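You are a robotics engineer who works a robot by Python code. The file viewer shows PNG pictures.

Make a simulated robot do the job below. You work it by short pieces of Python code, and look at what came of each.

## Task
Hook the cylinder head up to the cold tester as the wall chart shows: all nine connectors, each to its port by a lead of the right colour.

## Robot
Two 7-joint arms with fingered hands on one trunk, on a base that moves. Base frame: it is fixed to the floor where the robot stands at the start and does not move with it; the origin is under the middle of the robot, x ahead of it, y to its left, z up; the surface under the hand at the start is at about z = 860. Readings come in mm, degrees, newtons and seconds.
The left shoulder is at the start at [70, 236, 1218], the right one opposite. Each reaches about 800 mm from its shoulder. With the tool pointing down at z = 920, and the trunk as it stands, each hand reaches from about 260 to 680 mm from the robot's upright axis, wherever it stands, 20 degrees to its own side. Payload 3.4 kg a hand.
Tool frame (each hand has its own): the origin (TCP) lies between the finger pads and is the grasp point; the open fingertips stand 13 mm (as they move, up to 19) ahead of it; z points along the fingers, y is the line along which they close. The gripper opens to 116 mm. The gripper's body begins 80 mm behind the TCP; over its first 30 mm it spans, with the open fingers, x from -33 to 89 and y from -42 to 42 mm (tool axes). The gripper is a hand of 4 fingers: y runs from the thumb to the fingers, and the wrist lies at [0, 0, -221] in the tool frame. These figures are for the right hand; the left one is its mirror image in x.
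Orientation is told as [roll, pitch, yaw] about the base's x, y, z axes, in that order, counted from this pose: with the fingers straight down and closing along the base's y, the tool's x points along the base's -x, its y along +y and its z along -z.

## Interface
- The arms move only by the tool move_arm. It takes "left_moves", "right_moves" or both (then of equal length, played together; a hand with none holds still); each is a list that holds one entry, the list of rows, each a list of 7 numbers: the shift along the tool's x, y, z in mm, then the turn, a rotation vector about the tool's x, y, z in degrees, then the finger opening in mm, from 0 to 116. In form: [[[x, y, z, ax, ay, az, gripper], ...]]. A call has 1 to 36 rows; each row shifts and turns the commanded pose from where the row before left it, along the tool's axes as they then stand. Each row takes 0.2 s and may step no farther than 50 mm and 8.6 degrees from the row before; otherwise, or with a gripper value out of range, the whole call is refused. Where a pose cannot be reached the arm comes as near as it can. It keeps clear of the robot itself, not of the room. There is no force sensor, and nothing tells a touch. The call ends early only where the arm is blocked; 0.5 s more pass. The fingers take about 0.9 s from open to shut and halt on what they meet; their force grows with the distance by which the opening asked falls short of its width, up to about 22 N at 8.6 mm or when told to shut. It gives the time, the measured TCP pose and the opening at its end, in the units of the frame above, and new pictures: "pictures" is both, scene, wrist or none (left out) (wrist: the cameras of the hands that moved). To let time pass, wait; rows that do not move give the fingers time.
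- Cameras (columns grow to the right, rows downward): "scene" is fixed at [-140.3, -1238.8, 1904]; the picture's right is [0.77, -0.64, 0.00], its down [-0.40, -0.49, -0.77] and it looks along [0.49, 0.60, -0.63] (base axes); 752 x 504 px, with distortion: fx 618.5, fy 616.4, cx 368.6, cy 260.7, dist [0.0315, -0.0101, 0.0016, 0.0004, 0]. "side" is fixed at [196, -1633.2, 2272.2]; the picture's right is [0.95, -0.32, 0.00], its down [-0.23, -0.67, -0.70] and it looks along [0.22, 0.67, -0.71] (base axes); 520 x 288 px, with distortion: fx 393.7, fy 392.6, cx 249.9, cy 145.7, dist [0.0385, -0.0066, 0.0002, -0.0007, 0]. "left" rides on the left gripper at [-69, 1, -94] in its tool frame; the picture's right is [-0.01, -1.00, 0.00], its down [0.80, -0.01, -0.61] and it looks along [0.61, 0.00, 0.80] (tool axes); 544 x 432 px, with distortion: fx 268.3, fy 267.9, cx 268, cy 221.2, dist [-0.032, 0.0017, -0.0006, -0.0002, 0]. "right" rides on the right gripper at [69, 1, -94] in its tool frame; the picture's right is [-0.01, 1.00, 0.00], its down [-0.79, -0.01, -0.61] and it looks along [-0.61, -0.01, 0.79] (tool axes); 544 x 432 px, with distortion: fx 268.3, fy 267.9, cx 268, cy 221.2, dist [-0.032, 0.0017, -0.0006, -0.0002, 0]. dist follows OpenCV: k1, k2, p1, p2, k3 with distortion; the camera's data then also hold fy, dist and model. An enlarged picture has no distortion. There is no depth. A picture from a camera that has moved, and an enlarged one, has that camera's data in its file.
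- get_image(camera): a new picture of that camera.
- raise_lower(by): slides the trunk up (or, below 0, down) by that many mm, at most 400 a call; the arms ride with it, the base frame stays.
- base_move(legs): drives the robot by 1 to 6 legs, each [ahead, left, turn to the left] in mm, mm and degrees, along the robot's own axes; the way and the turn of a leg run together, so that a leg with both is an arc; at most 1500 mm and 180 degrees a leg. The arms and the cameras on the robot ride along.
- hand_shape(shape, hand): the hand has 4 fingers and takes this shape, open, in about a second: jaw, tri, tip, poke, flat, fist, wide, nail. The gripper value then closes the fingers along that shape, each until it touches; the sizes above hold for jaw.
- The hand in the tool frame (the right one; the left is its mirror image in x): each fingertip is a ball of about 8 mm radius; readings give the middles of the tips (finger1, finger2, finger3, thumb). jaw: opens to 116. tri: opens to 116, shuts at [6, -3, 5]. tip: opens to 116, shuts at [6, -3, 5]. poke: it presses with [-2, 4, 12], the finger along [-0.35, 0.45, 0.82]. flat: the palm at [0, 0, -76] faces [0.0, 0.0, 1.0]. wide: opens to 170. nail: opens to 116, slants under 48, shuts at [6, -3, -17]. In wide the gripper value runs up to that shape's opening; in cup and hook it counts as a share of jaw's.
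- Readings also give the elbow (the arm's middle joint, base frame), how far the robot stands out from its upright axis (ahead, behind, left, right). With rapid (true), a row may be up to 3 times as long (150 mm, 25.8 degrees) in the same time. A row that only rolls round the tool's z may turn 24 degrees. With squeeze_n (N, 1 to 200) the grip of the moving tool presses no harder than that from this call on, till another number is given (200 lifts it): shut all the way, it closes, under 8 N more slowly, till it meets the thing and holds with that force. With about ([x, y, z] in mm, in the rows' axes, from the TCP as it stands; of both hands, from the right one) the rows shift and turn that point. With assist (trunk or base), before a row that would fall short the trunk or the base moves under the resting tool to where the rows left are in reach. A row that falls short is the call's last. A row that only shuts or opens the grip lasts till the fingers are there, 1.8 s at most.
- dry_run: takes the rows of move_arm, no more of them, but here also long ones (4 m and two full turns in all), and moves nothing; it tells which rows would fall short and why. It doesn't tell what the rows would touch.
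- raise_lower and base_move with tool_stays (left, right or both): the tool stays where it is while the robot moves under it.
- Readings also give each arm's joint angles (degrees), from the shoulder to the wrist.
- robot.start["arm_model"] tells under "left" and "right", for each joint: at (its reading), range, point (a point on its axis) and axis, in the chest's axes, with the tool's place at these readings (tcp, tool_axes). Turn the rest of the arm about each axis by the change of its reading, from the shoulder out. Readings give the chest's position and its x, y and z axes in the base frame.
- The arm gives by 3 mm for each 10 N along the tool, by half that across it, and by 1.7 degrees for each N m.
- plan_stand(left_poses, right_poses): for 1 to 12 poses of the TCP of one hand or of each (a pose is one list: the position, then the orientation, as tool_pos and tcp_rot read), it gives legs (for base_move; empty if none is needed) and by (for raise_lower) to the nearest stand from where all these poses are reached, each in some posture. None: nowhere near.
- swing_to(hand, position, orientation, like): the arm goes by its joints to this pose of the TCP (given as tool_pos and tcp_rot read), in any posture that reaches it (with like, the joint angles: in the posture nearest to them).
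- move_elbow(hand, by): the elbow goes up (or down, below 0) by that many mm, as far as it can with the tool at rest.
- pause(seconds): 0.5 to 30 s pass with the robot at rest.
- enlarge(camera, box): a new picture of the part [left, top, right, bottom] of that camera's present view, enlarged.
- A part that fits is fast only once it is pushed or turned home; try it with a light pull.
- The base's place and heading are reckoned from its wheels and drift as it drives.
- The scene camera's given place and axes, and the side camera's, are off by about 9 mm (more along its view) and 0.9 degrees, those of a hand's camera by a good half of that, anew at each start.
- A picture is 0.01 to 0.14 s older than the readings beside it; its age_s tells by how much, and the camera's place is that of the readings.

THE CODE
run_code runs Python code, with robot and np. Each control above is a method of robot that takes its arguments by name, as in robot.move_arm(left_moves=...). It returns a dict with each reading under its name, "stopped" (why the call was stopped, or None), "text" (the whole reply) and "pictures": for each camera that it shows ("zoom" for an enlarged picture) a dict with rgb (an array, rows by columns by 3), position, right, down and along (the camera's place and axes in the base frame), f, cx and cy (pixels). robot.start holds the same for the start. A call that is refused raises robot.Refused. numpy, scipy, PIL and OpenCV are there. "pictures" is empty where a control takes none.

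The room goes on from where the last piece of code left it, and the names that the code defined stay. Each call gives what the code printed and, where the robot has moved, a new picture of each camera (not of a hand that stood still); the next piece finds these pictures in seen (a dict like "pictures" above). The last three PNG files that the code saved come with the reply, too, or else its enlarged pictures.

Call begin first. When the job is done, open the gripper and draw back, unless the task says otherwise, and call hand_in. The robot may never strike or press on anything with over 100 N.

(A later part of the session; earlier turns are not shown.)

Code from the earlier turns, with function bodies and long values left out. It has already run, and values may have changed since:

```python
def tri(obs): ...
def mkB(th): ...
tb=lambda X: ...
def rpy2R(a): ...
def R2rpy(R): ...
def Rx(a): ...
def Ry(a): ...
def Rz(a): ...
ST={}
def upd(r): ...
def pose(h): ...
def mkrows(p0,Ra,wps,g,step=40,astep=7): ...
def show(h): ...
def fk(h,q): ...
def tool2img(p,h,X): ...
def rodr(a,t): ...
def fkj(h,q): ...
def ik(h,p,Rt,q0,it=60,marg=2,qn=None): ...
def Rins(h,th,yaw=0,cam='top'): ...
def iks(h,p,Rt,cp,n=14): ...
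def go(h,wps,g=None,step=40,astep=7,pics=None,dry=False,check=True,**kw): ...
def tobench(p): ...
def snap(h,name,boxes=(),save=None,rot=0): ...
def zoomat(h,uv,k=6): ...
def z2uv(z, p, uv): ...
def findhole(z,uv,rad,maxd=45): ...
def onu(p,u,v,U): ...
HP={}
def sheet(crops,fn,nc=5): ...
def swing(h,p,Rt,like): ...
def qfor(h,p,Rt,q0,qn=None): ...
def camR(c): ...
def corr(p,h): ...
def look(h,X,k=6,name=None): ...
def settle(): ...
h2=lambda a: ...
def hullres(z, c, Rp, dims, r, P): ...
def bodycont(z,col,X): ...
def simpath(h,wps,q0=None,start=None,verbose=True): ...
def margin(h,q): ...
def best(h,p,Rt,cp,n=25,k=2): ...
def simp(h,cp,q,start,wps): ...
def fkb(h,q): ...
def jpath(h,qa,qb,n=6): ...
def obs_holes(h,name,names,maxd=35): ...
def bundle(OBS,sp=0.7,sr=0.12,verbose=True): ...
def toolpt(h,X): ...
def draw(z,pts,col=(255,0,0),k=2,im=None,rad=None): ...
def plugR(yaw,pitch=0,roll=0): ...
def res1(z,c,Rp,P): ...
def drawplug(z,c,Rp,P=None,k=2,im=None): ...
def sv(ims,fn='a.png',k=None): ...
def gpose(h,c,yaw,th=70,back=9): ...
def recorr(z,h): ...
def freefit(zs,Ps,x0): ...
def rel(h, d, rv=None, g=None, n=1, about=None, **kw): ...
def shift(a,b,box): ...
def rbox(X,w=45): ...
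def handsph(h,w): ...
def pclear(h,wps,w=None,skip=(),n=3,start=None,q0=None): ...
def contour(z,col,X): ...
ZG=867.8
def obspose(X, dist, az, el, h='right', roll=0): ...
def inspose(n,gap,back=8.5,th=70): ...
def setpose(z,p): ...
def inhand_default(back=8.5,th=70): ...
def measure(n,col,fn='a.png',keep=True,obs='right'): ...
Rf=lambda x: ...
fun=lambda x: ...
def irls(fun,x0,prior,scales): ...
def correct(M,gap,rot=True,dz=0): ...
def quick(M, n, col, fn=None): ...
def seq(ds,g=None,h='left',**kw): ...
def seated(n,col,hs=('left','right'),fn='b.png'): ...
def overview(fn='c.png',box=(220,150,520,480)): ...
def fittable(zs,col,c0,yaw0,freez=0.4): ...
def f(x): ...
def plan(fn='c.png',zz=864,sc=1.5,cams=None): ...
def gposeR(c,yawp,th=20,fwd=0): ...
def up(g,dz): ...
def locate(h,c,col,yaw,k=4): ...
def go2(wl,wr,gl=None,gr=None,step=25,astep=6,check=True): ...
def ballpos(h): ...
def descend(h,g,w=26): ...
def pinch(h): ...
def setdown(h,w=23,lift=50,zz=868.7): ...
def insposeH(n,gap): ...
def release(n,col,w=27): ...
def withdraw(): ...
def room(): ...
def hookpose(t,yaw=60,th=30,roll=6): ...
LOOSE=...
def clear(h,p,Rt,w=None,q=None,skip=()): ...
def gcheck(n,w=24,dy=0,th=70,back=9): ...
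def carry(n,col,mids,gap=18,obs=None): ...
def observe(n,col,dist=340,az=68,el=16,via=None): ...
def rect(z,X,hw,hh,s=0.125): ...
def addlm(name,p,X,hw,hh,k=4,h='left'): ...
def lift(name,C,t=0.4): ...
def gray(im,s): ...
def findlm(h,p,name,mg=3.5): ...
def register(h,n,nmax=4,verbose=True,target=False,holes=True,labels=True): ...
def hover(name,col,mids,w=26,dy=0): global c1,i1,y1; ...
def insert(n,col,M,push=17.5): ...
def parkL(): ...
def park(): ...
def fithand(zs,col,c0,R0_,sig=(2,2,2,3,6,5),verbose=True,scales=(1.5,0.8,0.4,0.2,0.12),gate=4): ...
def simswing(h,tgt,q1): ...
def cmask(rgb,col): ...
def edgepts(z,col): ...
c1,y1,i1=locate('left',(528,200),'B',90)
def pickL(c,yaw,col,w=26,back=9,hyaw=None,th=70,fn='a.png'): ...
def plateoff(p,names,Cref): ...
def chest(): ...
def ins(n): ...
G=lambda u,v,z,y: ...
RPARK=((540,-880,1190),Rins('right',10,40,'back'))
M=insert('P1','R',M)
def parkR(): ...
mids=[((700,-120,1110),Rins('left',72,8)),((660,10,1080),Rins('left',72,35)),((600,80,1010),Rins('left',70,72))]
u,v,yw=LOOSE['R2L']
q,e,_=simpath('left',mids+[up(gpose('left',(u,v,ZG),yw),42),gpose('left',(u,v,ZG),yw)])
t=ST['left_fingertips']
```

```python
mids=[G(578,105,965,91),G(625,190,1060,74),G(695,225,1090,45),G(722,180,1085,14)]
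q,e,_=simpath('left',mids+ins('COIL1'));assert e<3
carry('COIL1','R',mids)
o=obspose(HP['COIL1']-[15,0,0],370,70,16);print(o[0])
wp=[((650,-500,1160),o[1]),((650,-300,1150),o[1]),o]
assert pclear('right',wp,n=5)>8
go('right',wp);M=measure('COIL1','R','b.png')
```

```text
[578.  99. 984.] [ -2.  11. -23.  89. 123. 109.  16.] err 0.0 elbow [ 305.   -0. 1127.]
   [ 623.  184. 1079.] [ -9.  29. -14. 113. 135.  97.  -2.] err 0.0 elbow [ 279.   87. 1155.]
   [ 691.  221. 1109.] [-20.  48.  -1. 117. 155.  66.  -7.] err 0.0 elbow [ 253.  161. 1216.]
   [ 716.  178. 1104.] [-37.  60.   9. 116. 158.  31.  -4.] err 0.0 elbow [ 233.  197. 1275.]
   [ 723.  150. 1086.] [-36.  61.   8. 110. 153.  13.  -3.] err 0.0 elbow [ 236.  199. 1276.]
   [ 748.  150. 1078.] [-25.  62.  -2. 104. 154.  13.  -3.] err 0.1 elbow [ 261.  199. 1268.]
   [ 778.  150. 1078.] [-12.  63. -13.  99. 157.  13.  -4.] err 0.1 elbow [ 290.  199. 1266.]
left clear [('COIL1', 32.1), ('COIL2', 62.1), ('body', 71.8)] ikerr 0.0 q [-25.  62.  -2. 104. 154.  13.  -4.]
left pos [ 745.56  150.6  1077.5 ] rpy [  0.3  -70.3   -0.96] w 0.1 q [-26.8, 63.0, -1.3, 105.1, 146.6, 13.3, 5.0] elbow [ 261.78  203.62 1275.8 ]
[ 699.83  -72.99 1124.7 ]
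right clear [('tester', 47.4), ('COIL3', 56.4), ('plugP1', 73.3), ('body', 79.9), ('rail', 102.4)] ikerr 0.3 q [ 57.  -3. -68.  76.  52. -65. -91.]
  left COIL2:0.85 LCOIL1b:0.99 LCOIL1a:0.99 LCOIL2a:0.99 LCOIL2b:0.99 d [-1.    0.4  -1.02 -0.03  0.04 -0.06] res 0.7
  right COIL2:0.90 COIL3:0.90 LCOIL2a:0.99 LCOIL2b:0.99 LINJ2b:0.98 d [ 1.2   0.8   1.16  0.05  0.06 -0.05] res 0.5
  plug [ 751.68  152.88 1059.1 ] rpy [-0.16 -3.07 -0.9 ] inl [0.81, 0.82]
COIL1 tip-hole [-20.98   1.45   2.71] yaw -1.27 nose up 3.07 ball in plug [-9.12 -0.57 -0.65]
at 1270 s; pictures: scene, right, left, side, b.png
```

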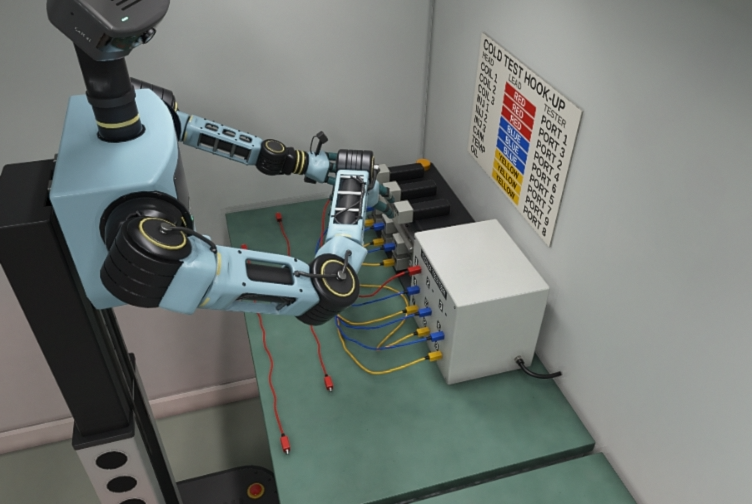

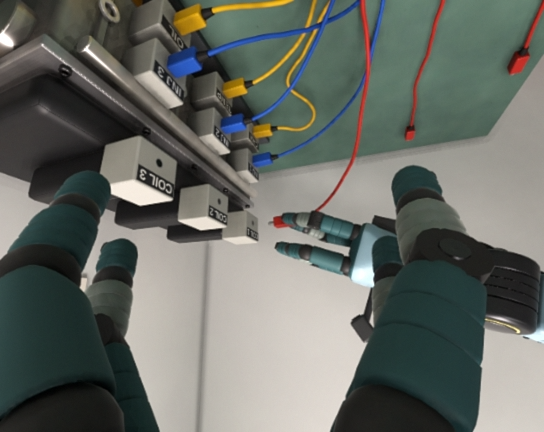

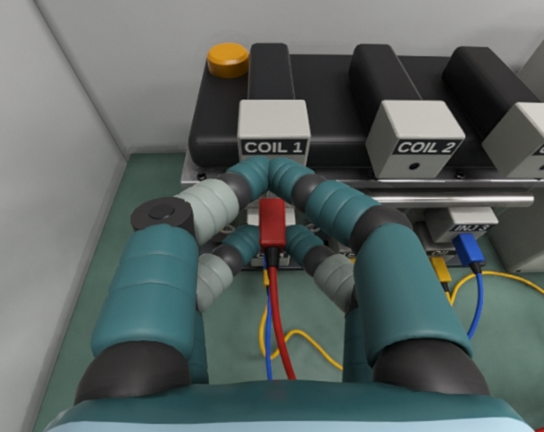

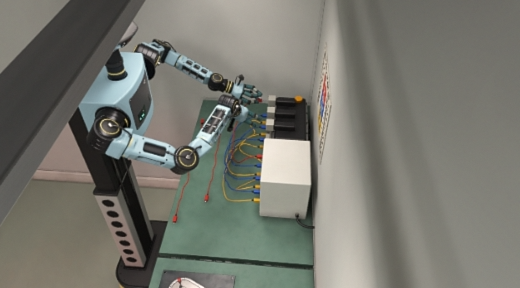

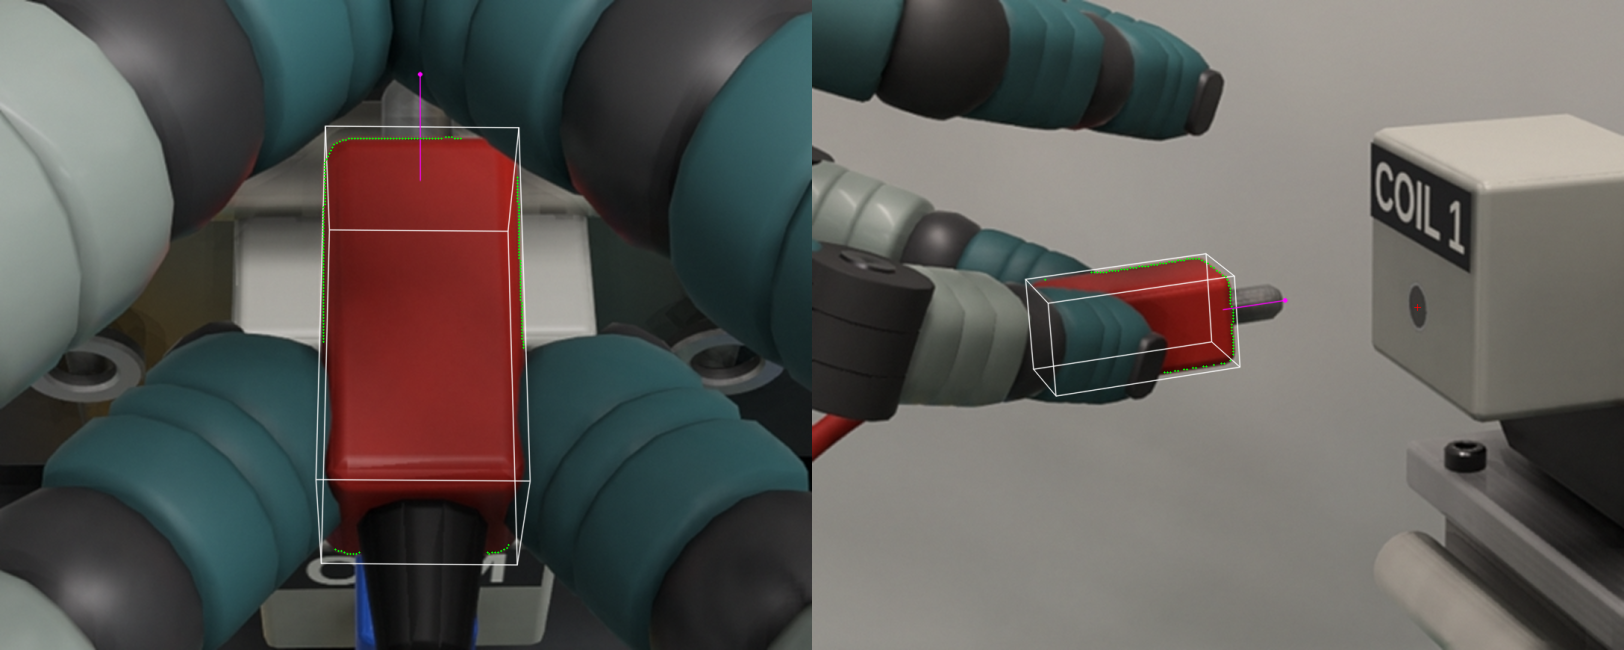

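```python
M=insert('COIL1','R',M); release('COIL1','R'); withdraw();show('left')
```

```text
left COIL2:0.87 LCOIL2a:0.99 LCOIL2b:0.99 LINJ3a:0.98 LINJ3b:0.98 d [ 0.94  0.71 -0.01 -0.05  0.09 -0.02] res 0.5
  right COIL2:0.88 COIL3:0.89 LCOIL2b:0.98 LCOIL3a:0.99 LINJ3a:0.98 d [ 1.25 -0.53  0.47  0.12  0.12  0.02] res 0.5
  plug [ 769.92  150.13 1057.85] rpy [-1.01  0.88  1.76] inl [0.77, 0.92]
COIL1 tip-hole [-2.73 -0.32 -0.18] yaw 1.39 nose up -0.88 ball in plug [-8.56 -2.02  1.44]
  left COIL2:0.87 LCOIL2a:0.99 LCOIL2b:0.99 LINJ3a:0.98 LINJ3b:0.98 d [ 0.65  1.08  0.19 -0.04 -0.01 -0.01] res 0.6
  right COIL2:0.89 COIL3:0.89 LCOIL2b:0.98 LINJ2b:0.98 LCOIL3a:0.99 d [ 1.27 -0.45  0.47  0.12  0.11  0.01] res 0.7
  plug [ 775.39  150.34 1058.25] rpy [-1.    1.69  1.41] inl [0.78, 0.79]
COIL1 tip-hole [ 2.74 -0.28 -0.11] yaw 1.04 nose up -1.69 ball in plug [-8.37 -1.22  0.24]
  left COIL2:0.89 LCOIL2a:0.98 LCOIL2b:0.98 d [-0.19  1.38  0.26 -0.11 -0.01  0.03] res 0.5
  right COIL2:0.88 COIL3:0.89 LCOIL2b:0.98 LCOIL3a:0.99 LINJ3a:0.99 d [ 1.3  -0.42  0.51  0.12  0.11  0.02] res 0.5
  plug [ 783.28  150.76 1057.74] rpy [-2.02  0.36 -0.24] inl [0.75, 0.77]
COIL1 tip-hole [10.65 -0.6  -0.06] yaw -0.61 nose up -0.36 ball in plug [-9.13 -0.2  -0.43]
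tips [[-18.9, 7.3, 6.4], [19.4, 11.4, 5.1], [18.8, -11.4, 5.0], [-18.7, -3.0, 5.4]]
  left COIL2:0.88 LCOIL2a:0.99 LCOIL2b:0.99 d [ 0.97  1.01  0.35 -0.08  0.06  0.01] res 0.9
  right COIL2:0.90 COIL3:0.89 LCOIL2a:1.00 LCOIL2b:0.99 LINJ2b:0.98 d [ 1.   -1.2   1.66  0.12 -0.03  0.07] res 0.5
  plug [ 783.04  150.98 1057.75] rpy [-2.42  0.5   0.34] inl [0.8, 0.92]
COIL1 tip-hole [10.41 -0.14 -0.11] yaw -0.03 nose up -0.5 ball in plug [-8.13 -2.23 -0.65]
COIL1 seated depth [10.36  0.02  0.04] rpy [-0.62 -0.15  0.65]
left pos [ 745.26  149.04 1128.2 ] rpy [  0.3  -67.1    0.44] w 28.2 q [-21.9, 98.9, -19.6, 115.0, 142.0, 31.1, 42.8] elbow [ 330.13  228.54 1418.7 ]
at 1280 s; pictures: scene, left, side, a.png, b.png
```

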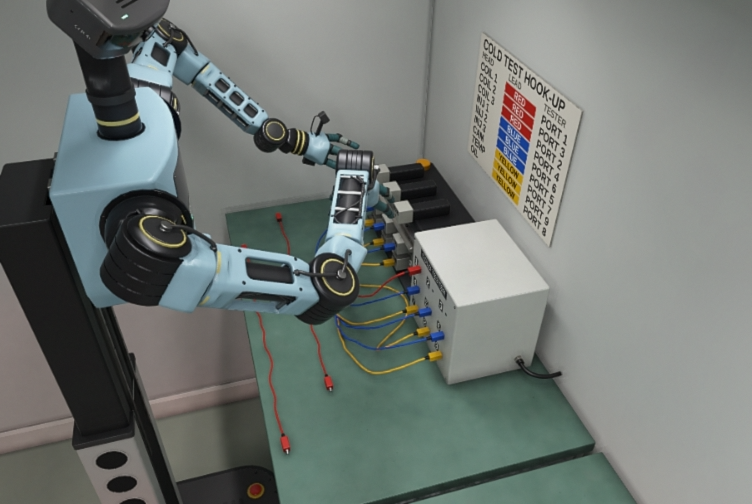

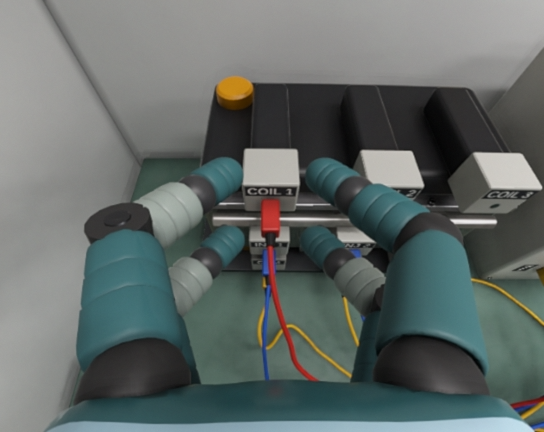

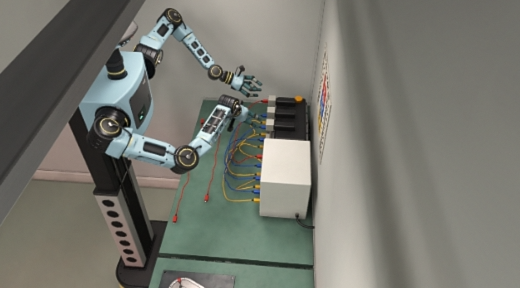

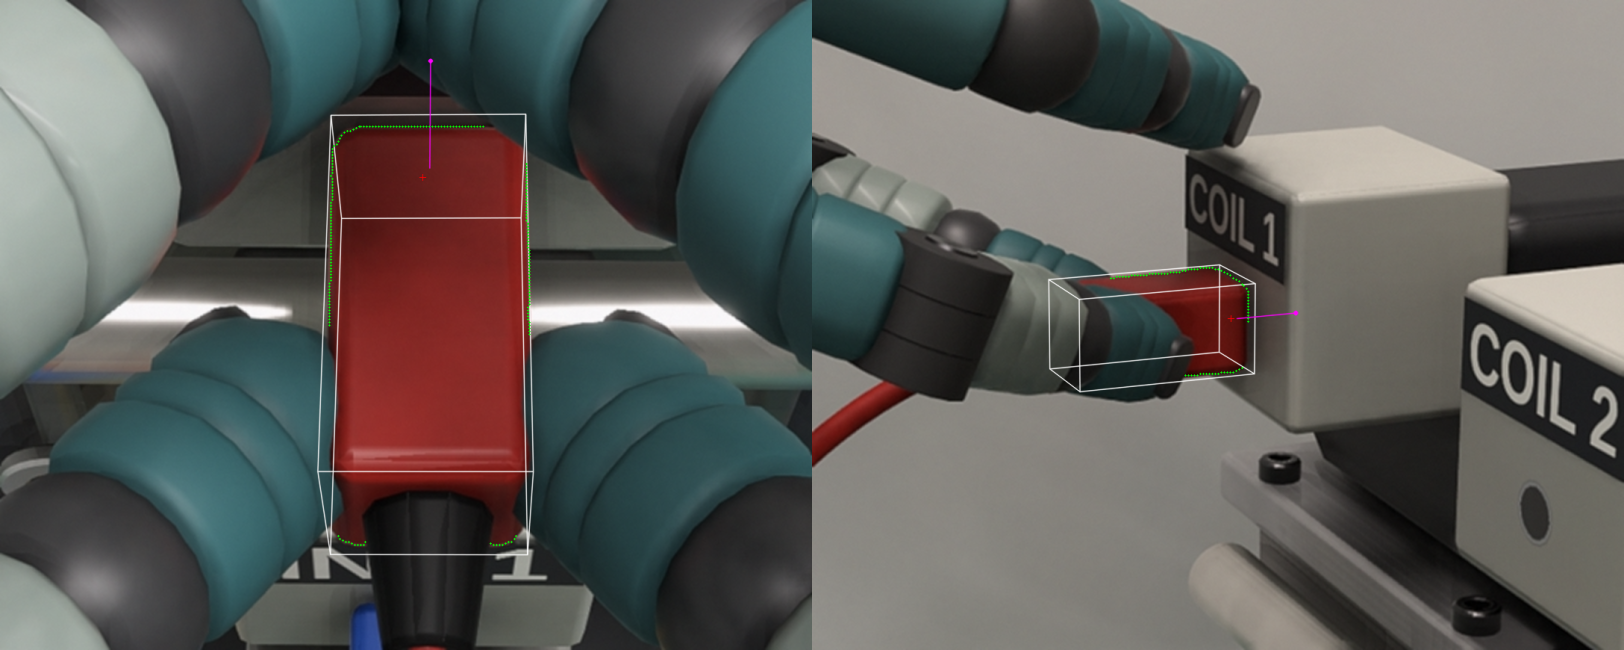

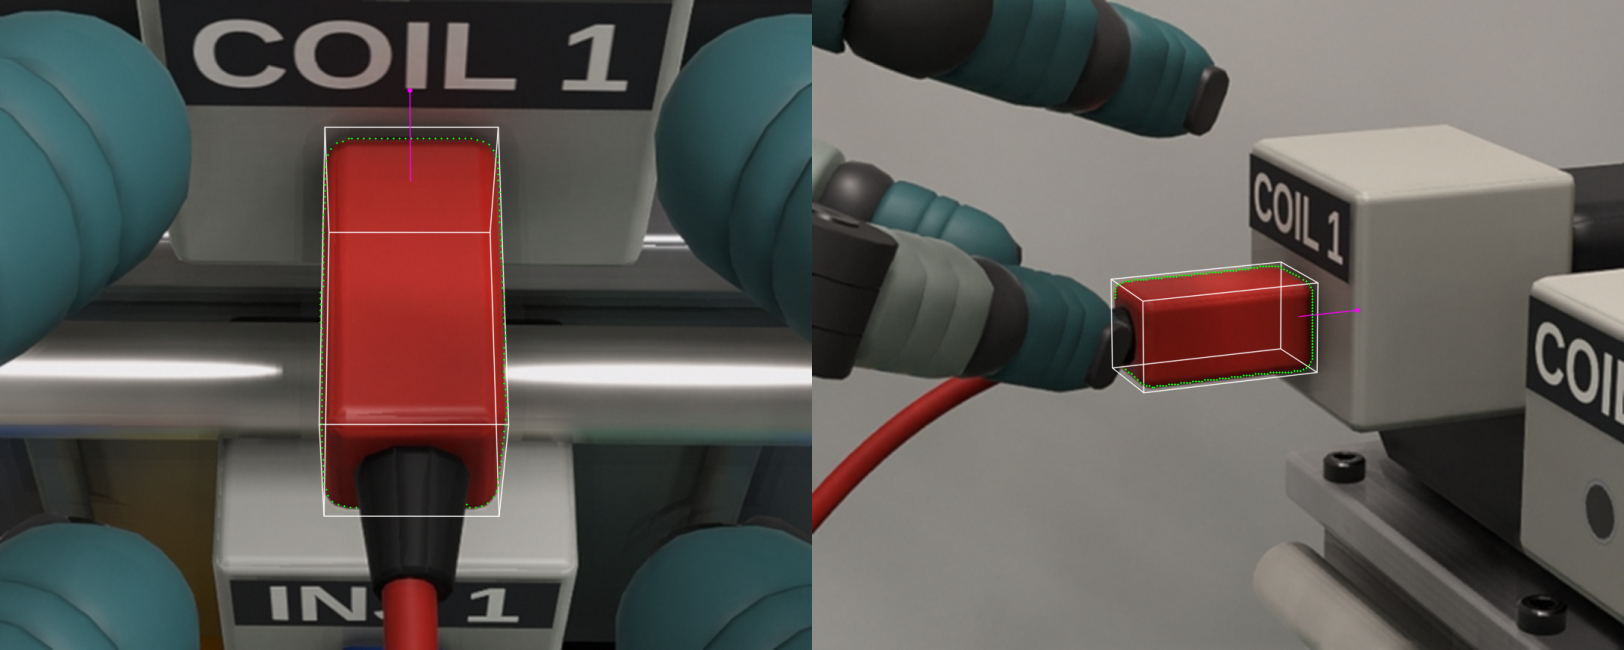

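```python
parkR()
mids=[((705,185,1135),Rins('left',70,18)),((625,245,1085),Rins('left',70,55)),((562,290,1000),Rins('left',70,82))]
u,v,yw=LOOSE['R3L'];wp=mids+[up(gpose('left',(u,v,ZG),yw),42),gpose('left',(u,v,ZG),yw)]
q,e,_=simpath('left',wp);go('left',wp,dry=True);overview()
```

```text
right clear [('tester', 47.1), ('COIL3', 67.1), ('plugP1', 74.1)] ikerr 0.3 q [  29.  117.  -55.   89.  125.  -66. -158.]
   [ 705.  185. 1135.] [-21. 103. -26. 122. 153.  53.  43.] err 0.1 elbow [ 330.  229. 1434.]
   [ 625.  245. 1085.] [-23.  73. -19. 120. 162.  84.  25.] err 0.2 elbow [ 281.  219. 1307.]
   [ 562.  290. 1000.] [-12.  52. -24.  98. 158.  94.  28.] err 0.2 elbow [ 278.  169. 1220.]
   [554. 306. 929.] [ -2.  41. -28.  75. 154.  89.  33.] err 0.2 elbow [ 307.  127. 1181.]
   [554. 306. 887.] [  3.  35. -31.  60. 150.  82.  38.] err 0.2 elbow [ 327.  103. 1167.]
every row is in reach
at 1285 s; pictures: scene, right, side, c.png
```

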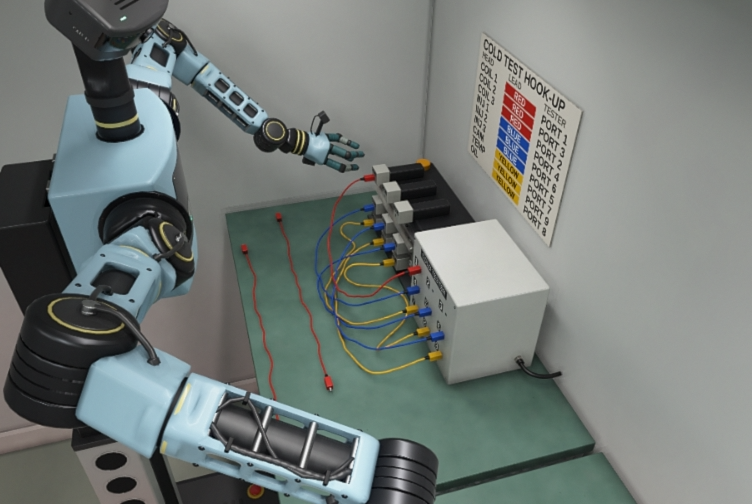

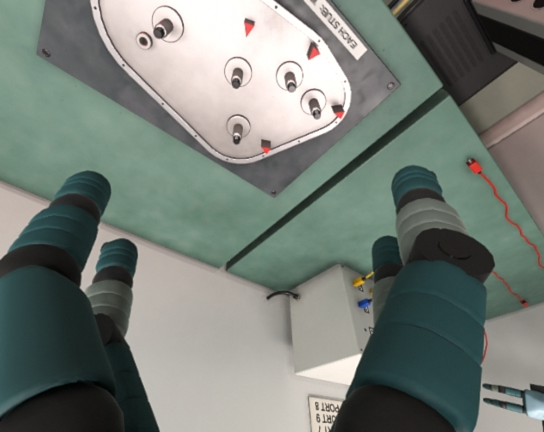

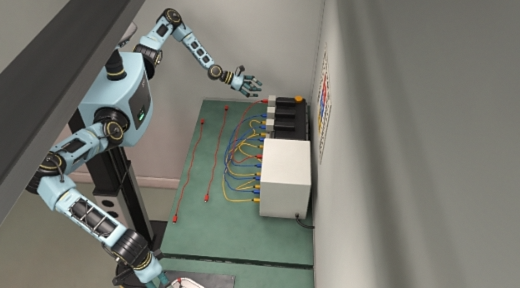

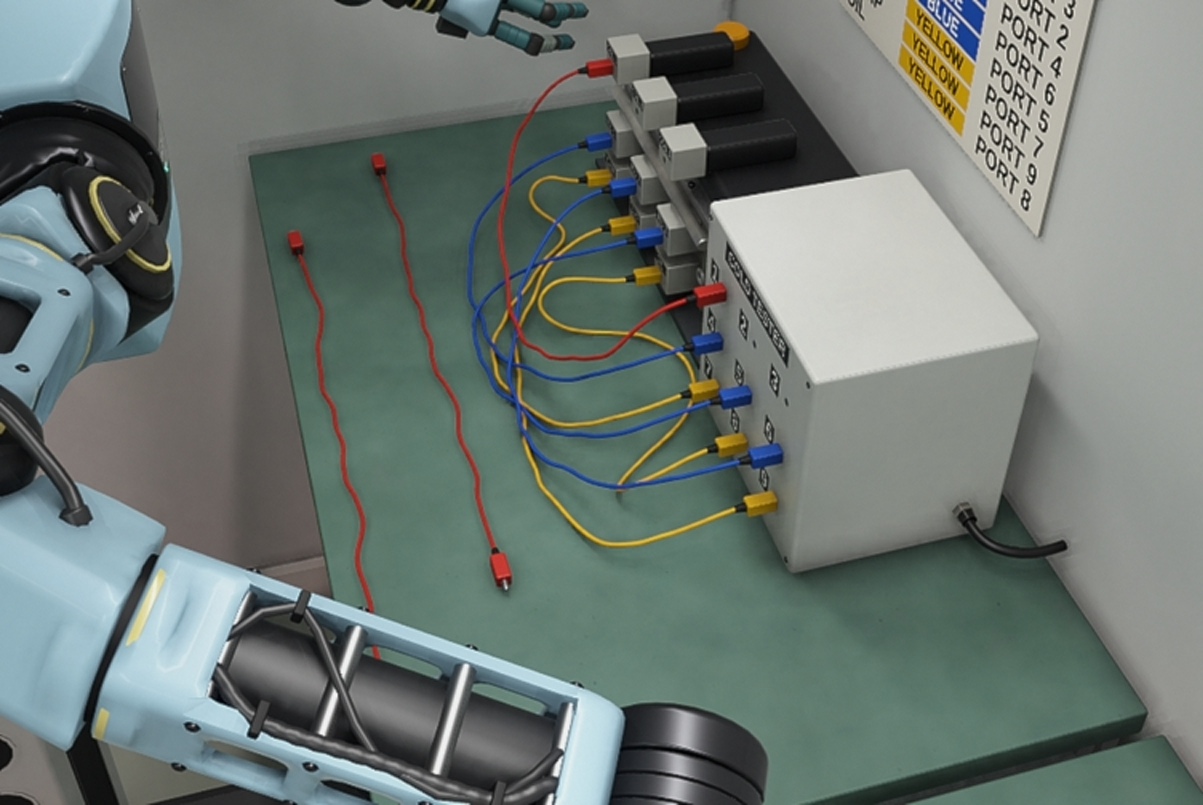

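```python
hover('R3L','R',mids,w=26)
```

```text
R3L [('wallL', 48.2), ('R1L', 71.2), ('plugINJ2', 142.5)]
left clear [('R3L', 31.6), ('plugCOIL1', 42.2), ('table', 43.0)] ikerr 0.0 q [ -1.  42. -30.  75. 156.  89.  34.]
plug on table [556.59 310.56 865.8   89.75] inliers [0.97]
left pos [554.82 307.59 929.5 ] rpy [ -0.4  -69.8   90.24] w 24.9 q [-6.7, 32.8, -13.9, 75.3, 142.9, 83.8, 26.2] elbow [ 291.99  100.89 1162.3 ]
at 1290 s; pictures: scene, left, side, a.png
```

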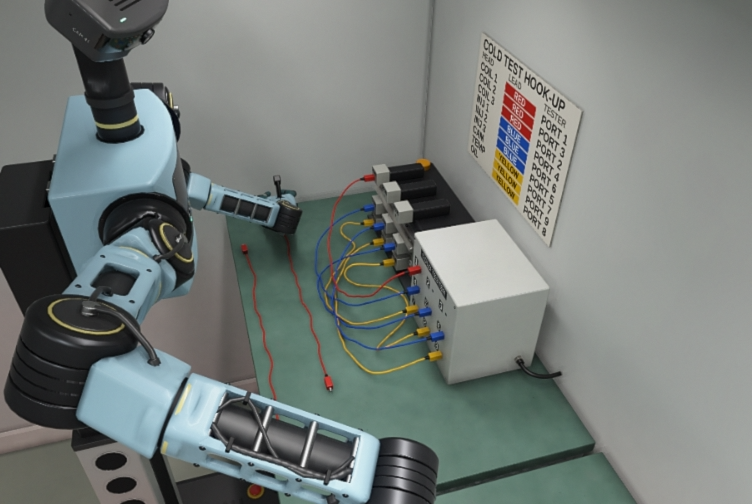

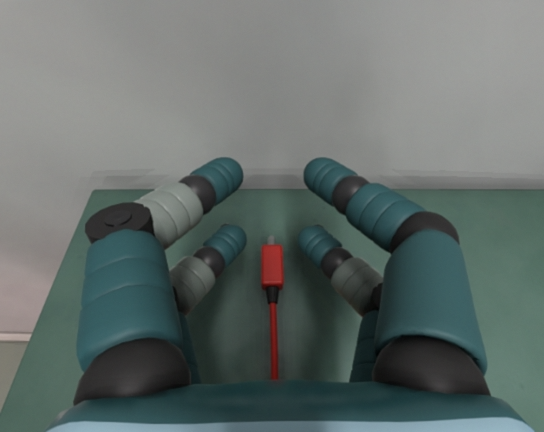

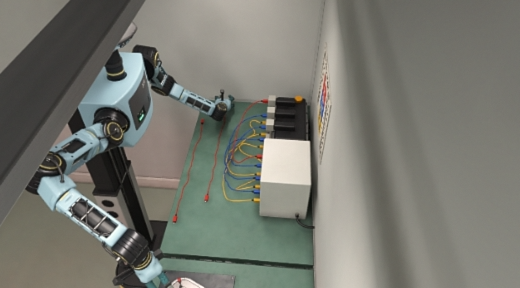

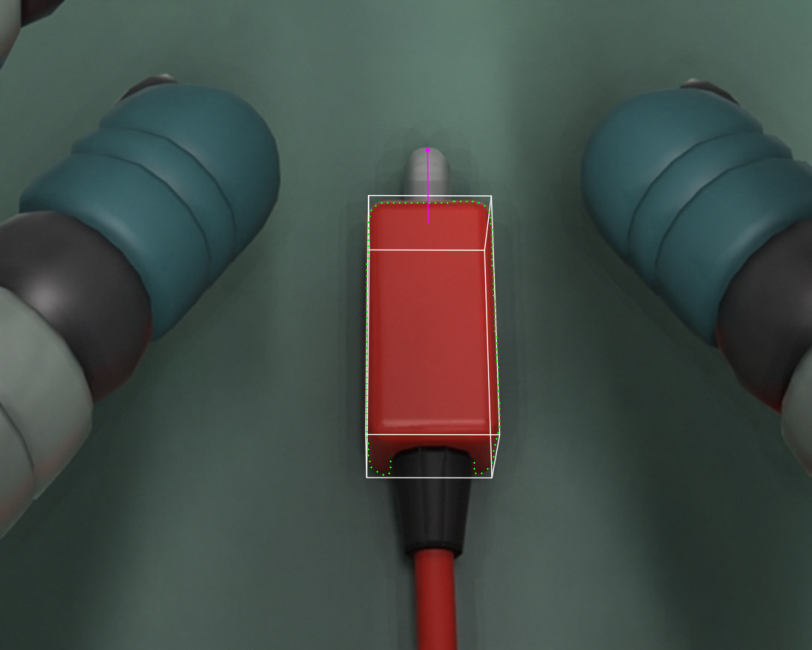

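```python
del LOOSE['R3L']
b=pickL(c1,y1,'R',w=26,back=9.5)
t=ST['left_fingertips'];assert -11<b[0]<-6.5 and abs(t[1][1]+t[2][1])<4
mids=[G(555,280,950,88),G(565,200,1070,75),G(625,90,1110,50),G(705,0,1098,18)]
q,e,_=simpath('left',mids+ins('COIL3'));assert e<3
carry('COIL3','R',mids)
o=obspose(HP['COIL3']-[15,0,0],340,68,18);print(o[0])
wp=[((650,-500,1160),o[1]),((650,-320,1150),o[1]),o]
pclear('right',wp,n=5);overview()
```

```text
plug on table [555.96 310.66 865.8   90.17] inliers [0.97]
ball [553.39 299.22 866.37]
tips [[-18.8, 5.5, 3.4], [18.7, 12.6, 4.8], [18.6, -11.3, 4.6], [-18.6, -5.3, 3.4]]
  plug [553.67 307.95 891.64] rpy [ 0.01 -0.58 90.83] inl [0.82]
ball in plug [-9.61 -1.15  0.93]
   [555. 274. 969.] [-11.  34. -14.  90. 143.  92.  21.] err 0.0 elbow [ 271.  107. 1167.]
   [ 563.  194. 1089.] [-21.  41. -14. 124. 142. 105.   6.] err 0.0 elbow [ 241.  136. 1193.]
   [ 621.   85. 1129.] [-13.  43. -28. 134. 138.  99.  -5.] err 0.0 elbow [ 267.  136. 1189.]
   [ 699.   -2. 1117.] [ -6.  49. -34. 130. 147.  70. -10.] err 0.0 elbow [ 293.  156. 1206.]
   [ 724.  -32. 1086.] [ -4.  56. -36. 123. 150.  46.  -8.] err 0.0 elbow [ 301.  176. 1229.]
   [ 749.  -32. 1078.] [  1.  52. -37. 117. 152.  44. -11.] err 0.0 elbow [ 315.  165. 1217.]
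   [ 779.  -32. 1078.] [  7.  49. -39. 111. 156.  42. -14.] err 0.0 elbow [ 335.  155. 1210.]
left clear [('COIL3', 31.5), ('wallL', 58.2), ('COIL2', 63.0)] ikerr 0.3 q [  1.  52. -37. 117. 152.  44. -11.]
left pos [ 750.16  -32.   1075.9 ] rpy [  1.   -69.1   -1.66] w 3.0 q [-3.4, 48.7, -31.5, 117.5, 153.4, 42.0, -16.6] elbow [ 305.55  150.55 1204.4 ]
[ 705.   -222.95 1123.72]
right clear [('tester', 31.4), ('plugP1', 72.9), ('plugP5', 122.5), ('plugP4', 128.0), ('body', 130.6)] ikerr 0.3 q [ 50.  22. -60. 100.  58. -71. -95.]
at 1303 s; pictures: scene, left, side, a.png, c.png
```

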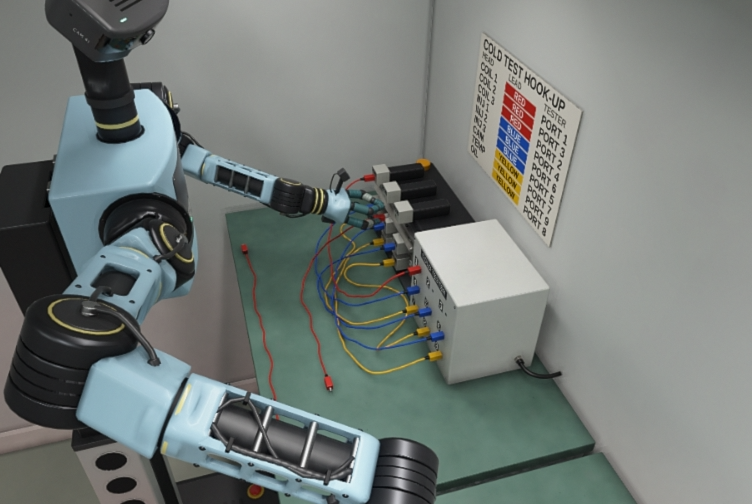

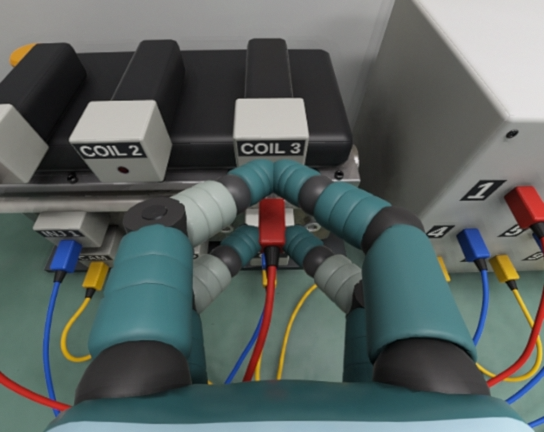

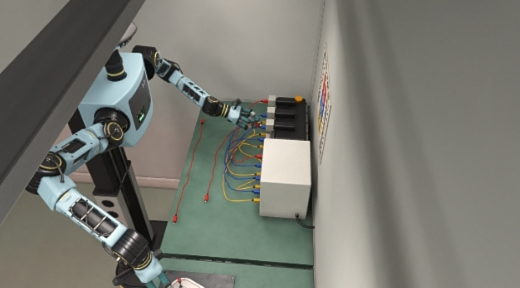

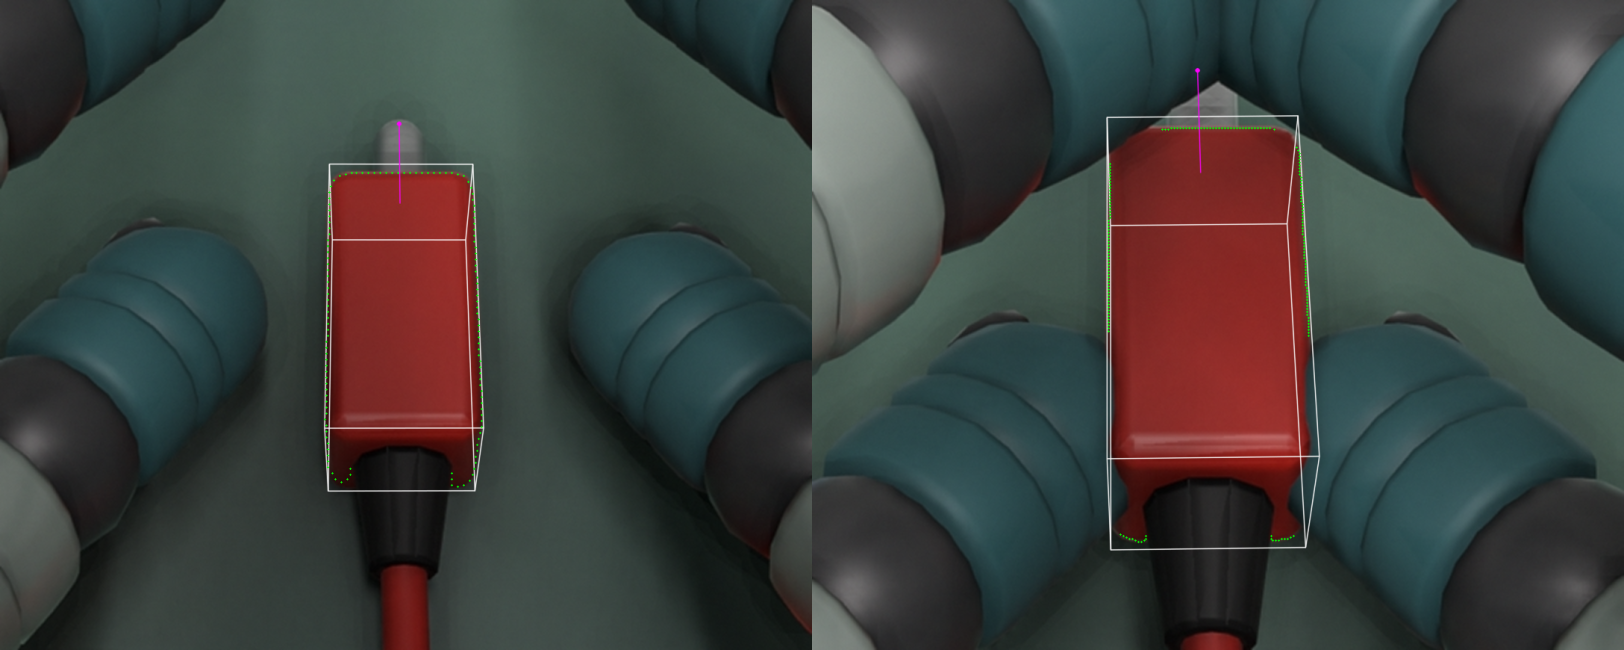

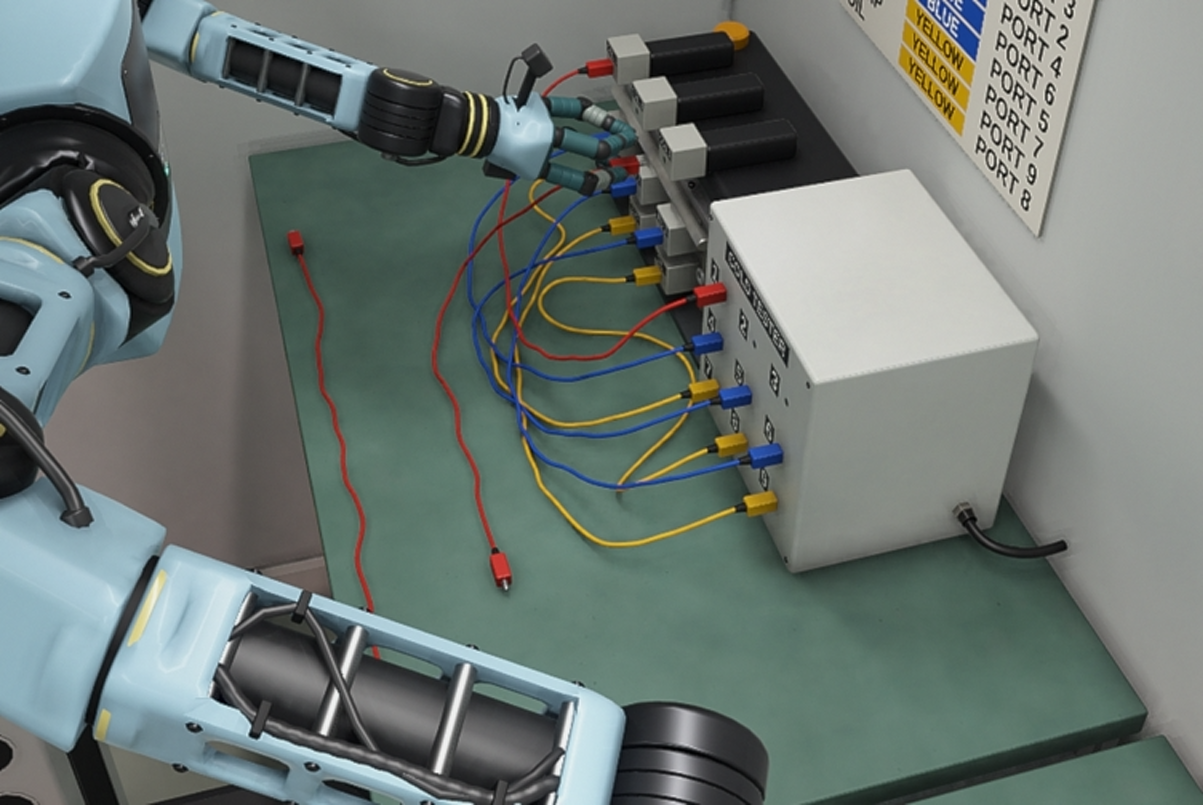

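```python
go('right',wp);M=measure('COIL3','R','b.png')
```

```text
left COIL2:0.88 LCOIL3b:0.98 LCOIL3a:0.99 LCOIL2b:0.98 LCOIL2a:0.98 d [-0.14  1.86 -0.19 -0.1  -0.   -0.13] res 0.6
  right COIL2:0.90 P2:0.90 LP1:0.96 LP4:0.94 CT0:0.96 d [ 1.25 -0.8   0.4   0.02  0.13  0.03] res 0.3
  plug [ 756.95  -28.66 1056.54] rpy [ 0.52 -0.72  0.26] inl [0.8, 0.87]
COIL3 tip-hole [-16.99   2.07  -0.83] yaw -0.11 nose up 0.72 ball in plug [-9.39 -1.2   1.91]
at 1308 s; pictures: scene, right, side, b.png
```

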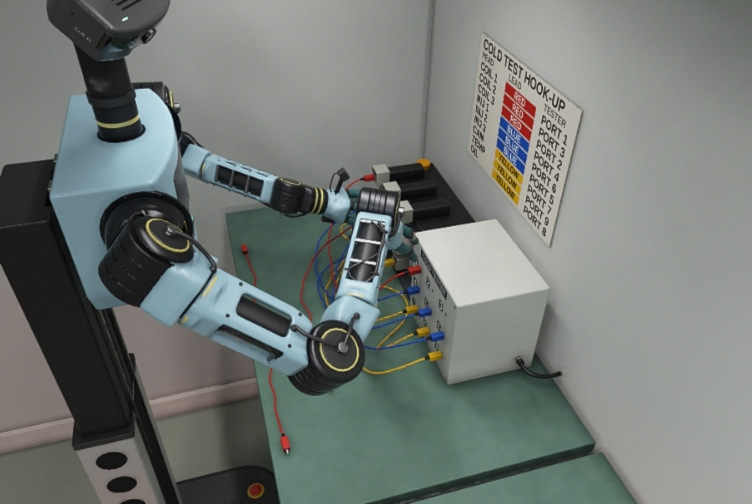

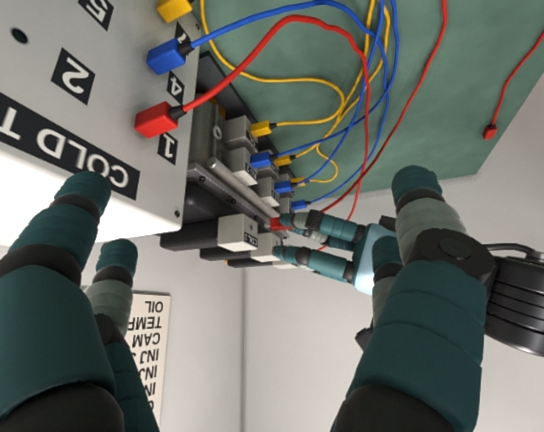

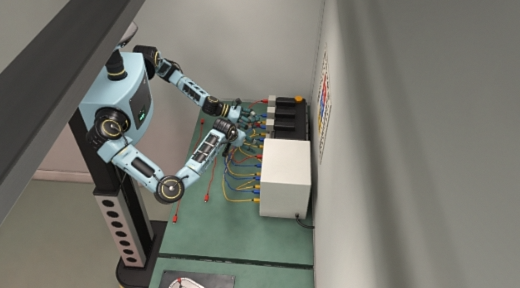

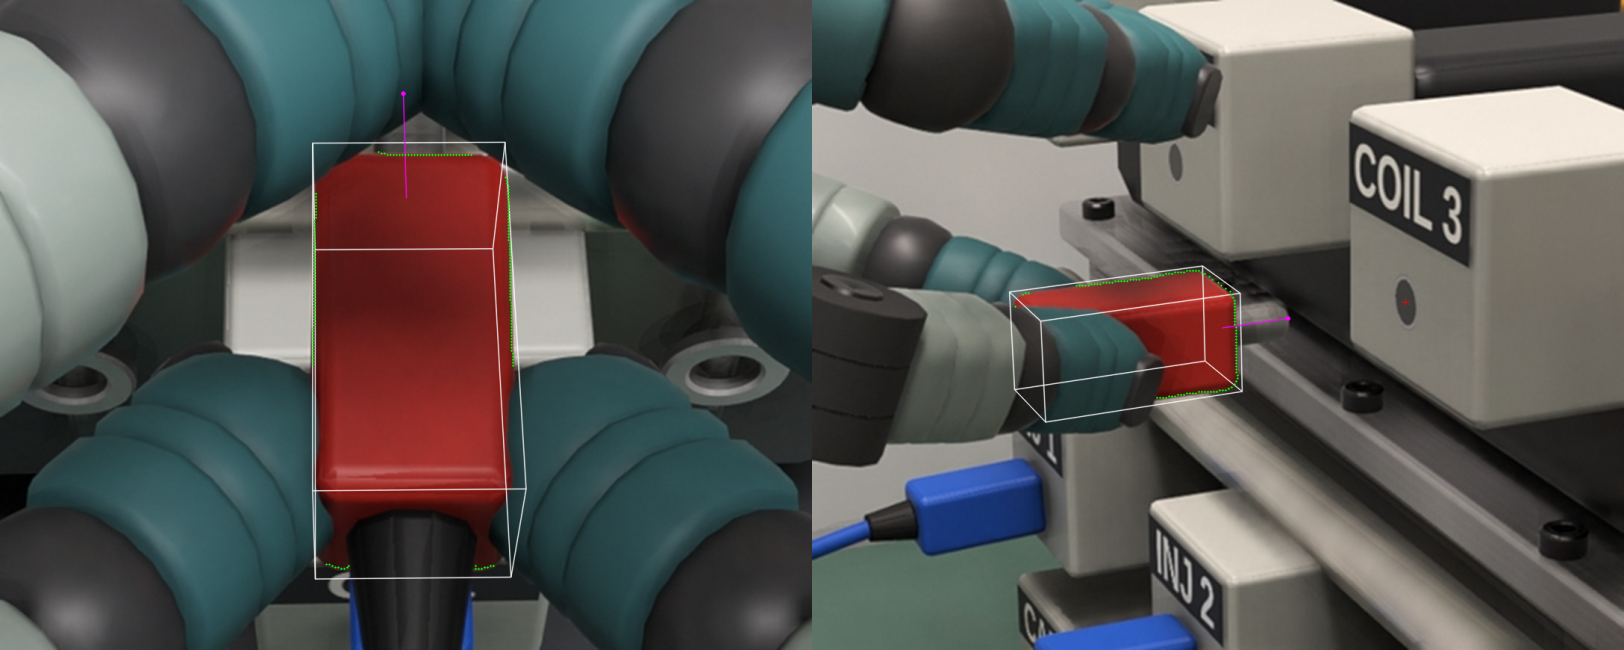

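```python
M=insert('COIL3','R',M); release('COIL3','R'); withdraw();parkR();show('left');overview()
```

```text
left COIL2:0.87 LCOIL2b:0.99 LCOIL2a:0.99 LP1:0.98 LINJ1b:0.98 d [-1.09  0.77 -0.19  0.04  0.03 -0.08] res 0.4
  right COIL2:0.89 P2:0.90 LP1:0.96 LP4:0.94 CT0:0.96 d [ 1.26 -0.8   0.4   0.03  0.13  0.03] res 0.3
  plug [ 770.08  -31.98 1058.07] rpy [ 0.92 -0.85 -0.63] inl [0.79, 0.85]
COIL3 tip-hole [-3.88 -1.71  0.75] yaw -1.0 nose up 0.85 ball in plug [-10.52  -1.26   0.87]
  left COIL2:0.87 LCOIL2b:0.99 LCOIL2a:1.00 LP1:0.98 LINJ1b:0.98 d [-1.01  0.81 -0.06  0.01  0.01 -0.06] res 0.5
  right COIL2:0.87 P2:0.90 LP1:0.96 LP4:0.94 CT0:0.96 d [ 1.36 -0.78  0.44  0.04  0.13  0.03] res 0.3
  plug [ 770.98  -31.07 1058.04] rpy [ 1.11 -0.35  0.1 ] inl [0.79, 0.84]
COIL3 tip-hole [-2.97 -0.5   0.51] yaw -0.27 nose up 0.35 ball in plug [-9.23 -1.8   0.03]
  left COIL2:0.89 LCOIL2b:0.99 LCOIL2a:1.00 LP1:0.97 LINJ1b:0.98 d [ 0.01  0.39  1.52 -0.01 -0.07 -0.02] res 0.6
  right COIL2:0.85 P2:0.90 LCOIL3b:0.99 LP1:0.96 LP4:0.94 d [ 0.67  0.34  1.17  0.06  0.03 -0.02] res 0.3
  plug [ 776.38  -30.45 1057.3 ] rpy [ 1.06 -0.91 -0.05] inl [0.78, 0.81]
COIL3 tip-hole [2.43 0.02 0.01] yaw -0.42 nose up 0.91 ball in plug [-8.84 -1.72  0.46]
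  left COIL2:0.88 LCOIL2b:0.98 LCOIL2a:0.98 LP1:0.96 d [ 0.77 -1.06  0.67  0.03  0.03 -0.06] res 0.4
  right COIL2:0.88 P2:0.91 LP1:0.96 LP4:0.94 CT0:0.96 d [ 0.88  0.36  1.23  0.06  0.02 -0.04] res 0.3
  plug [ 784.21  -30.7  1057.72] rpy [1.11 0.62 0.47] inl [0.76, 0.84]
COIL3 tip-hole [10.26 -0.07 -0.21] yaw 0.1 nose up -0.62 ball in plug [-9.37 -0.71 -0.81]
tips [[-18.8, 5.5, 3.4], [18.7, 12.6, 4.8], [19.5, -11.0, 5.2], [-18.6, -5.3, 3.4]]
  left COIL2:0.88 LCOIL2b:0.99 LCOIL2a:0.99 LP1:0.97 LINJ1b:0.97 d [ 0.33 -0.32  0.41  0.09  0.04 -0.02] res 0.6
  right COIL2:0.84 P2:0.89 LP1:0.96 LP4:0.94 CT0:0.97 d [ 0.35 -0.4   0.7   0.06  0.04  0.01] res 0.3
  plug [ 784.24  -30.46 1057.41] rpy [ 1.1  -0.19  0.21] inl [0.76, 0.83]
COIL3 tip-hole [10.29  0.07 -0.18] yaw -0.16 nose up 0.19 ball in plug [-10.2   -1.78  -0.55]
COIL3 seated depth [10.28  0.01  0.02] rpy [ 0.48 -0.39  0.08]
right clear [('tester', 36.7), ('plugP1', 81.0), ('plugP5', 123.0)] ikerr 0.3 q [  28.  118.  -54.   89.  127.  -66. -158.]
left pos [ 744.57  -34.68 1126.9 ] rpy [ -0.   -68.     0.24] w 26.7 q [0.4, 55.4, -31.9, 127.2, 163.3, 51.2, -19.0] elbow [ 313.48  176.22 1229.4 ]
at 1325 s; pictures: scene, right, left, side, a.png, b.png, c.png
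```

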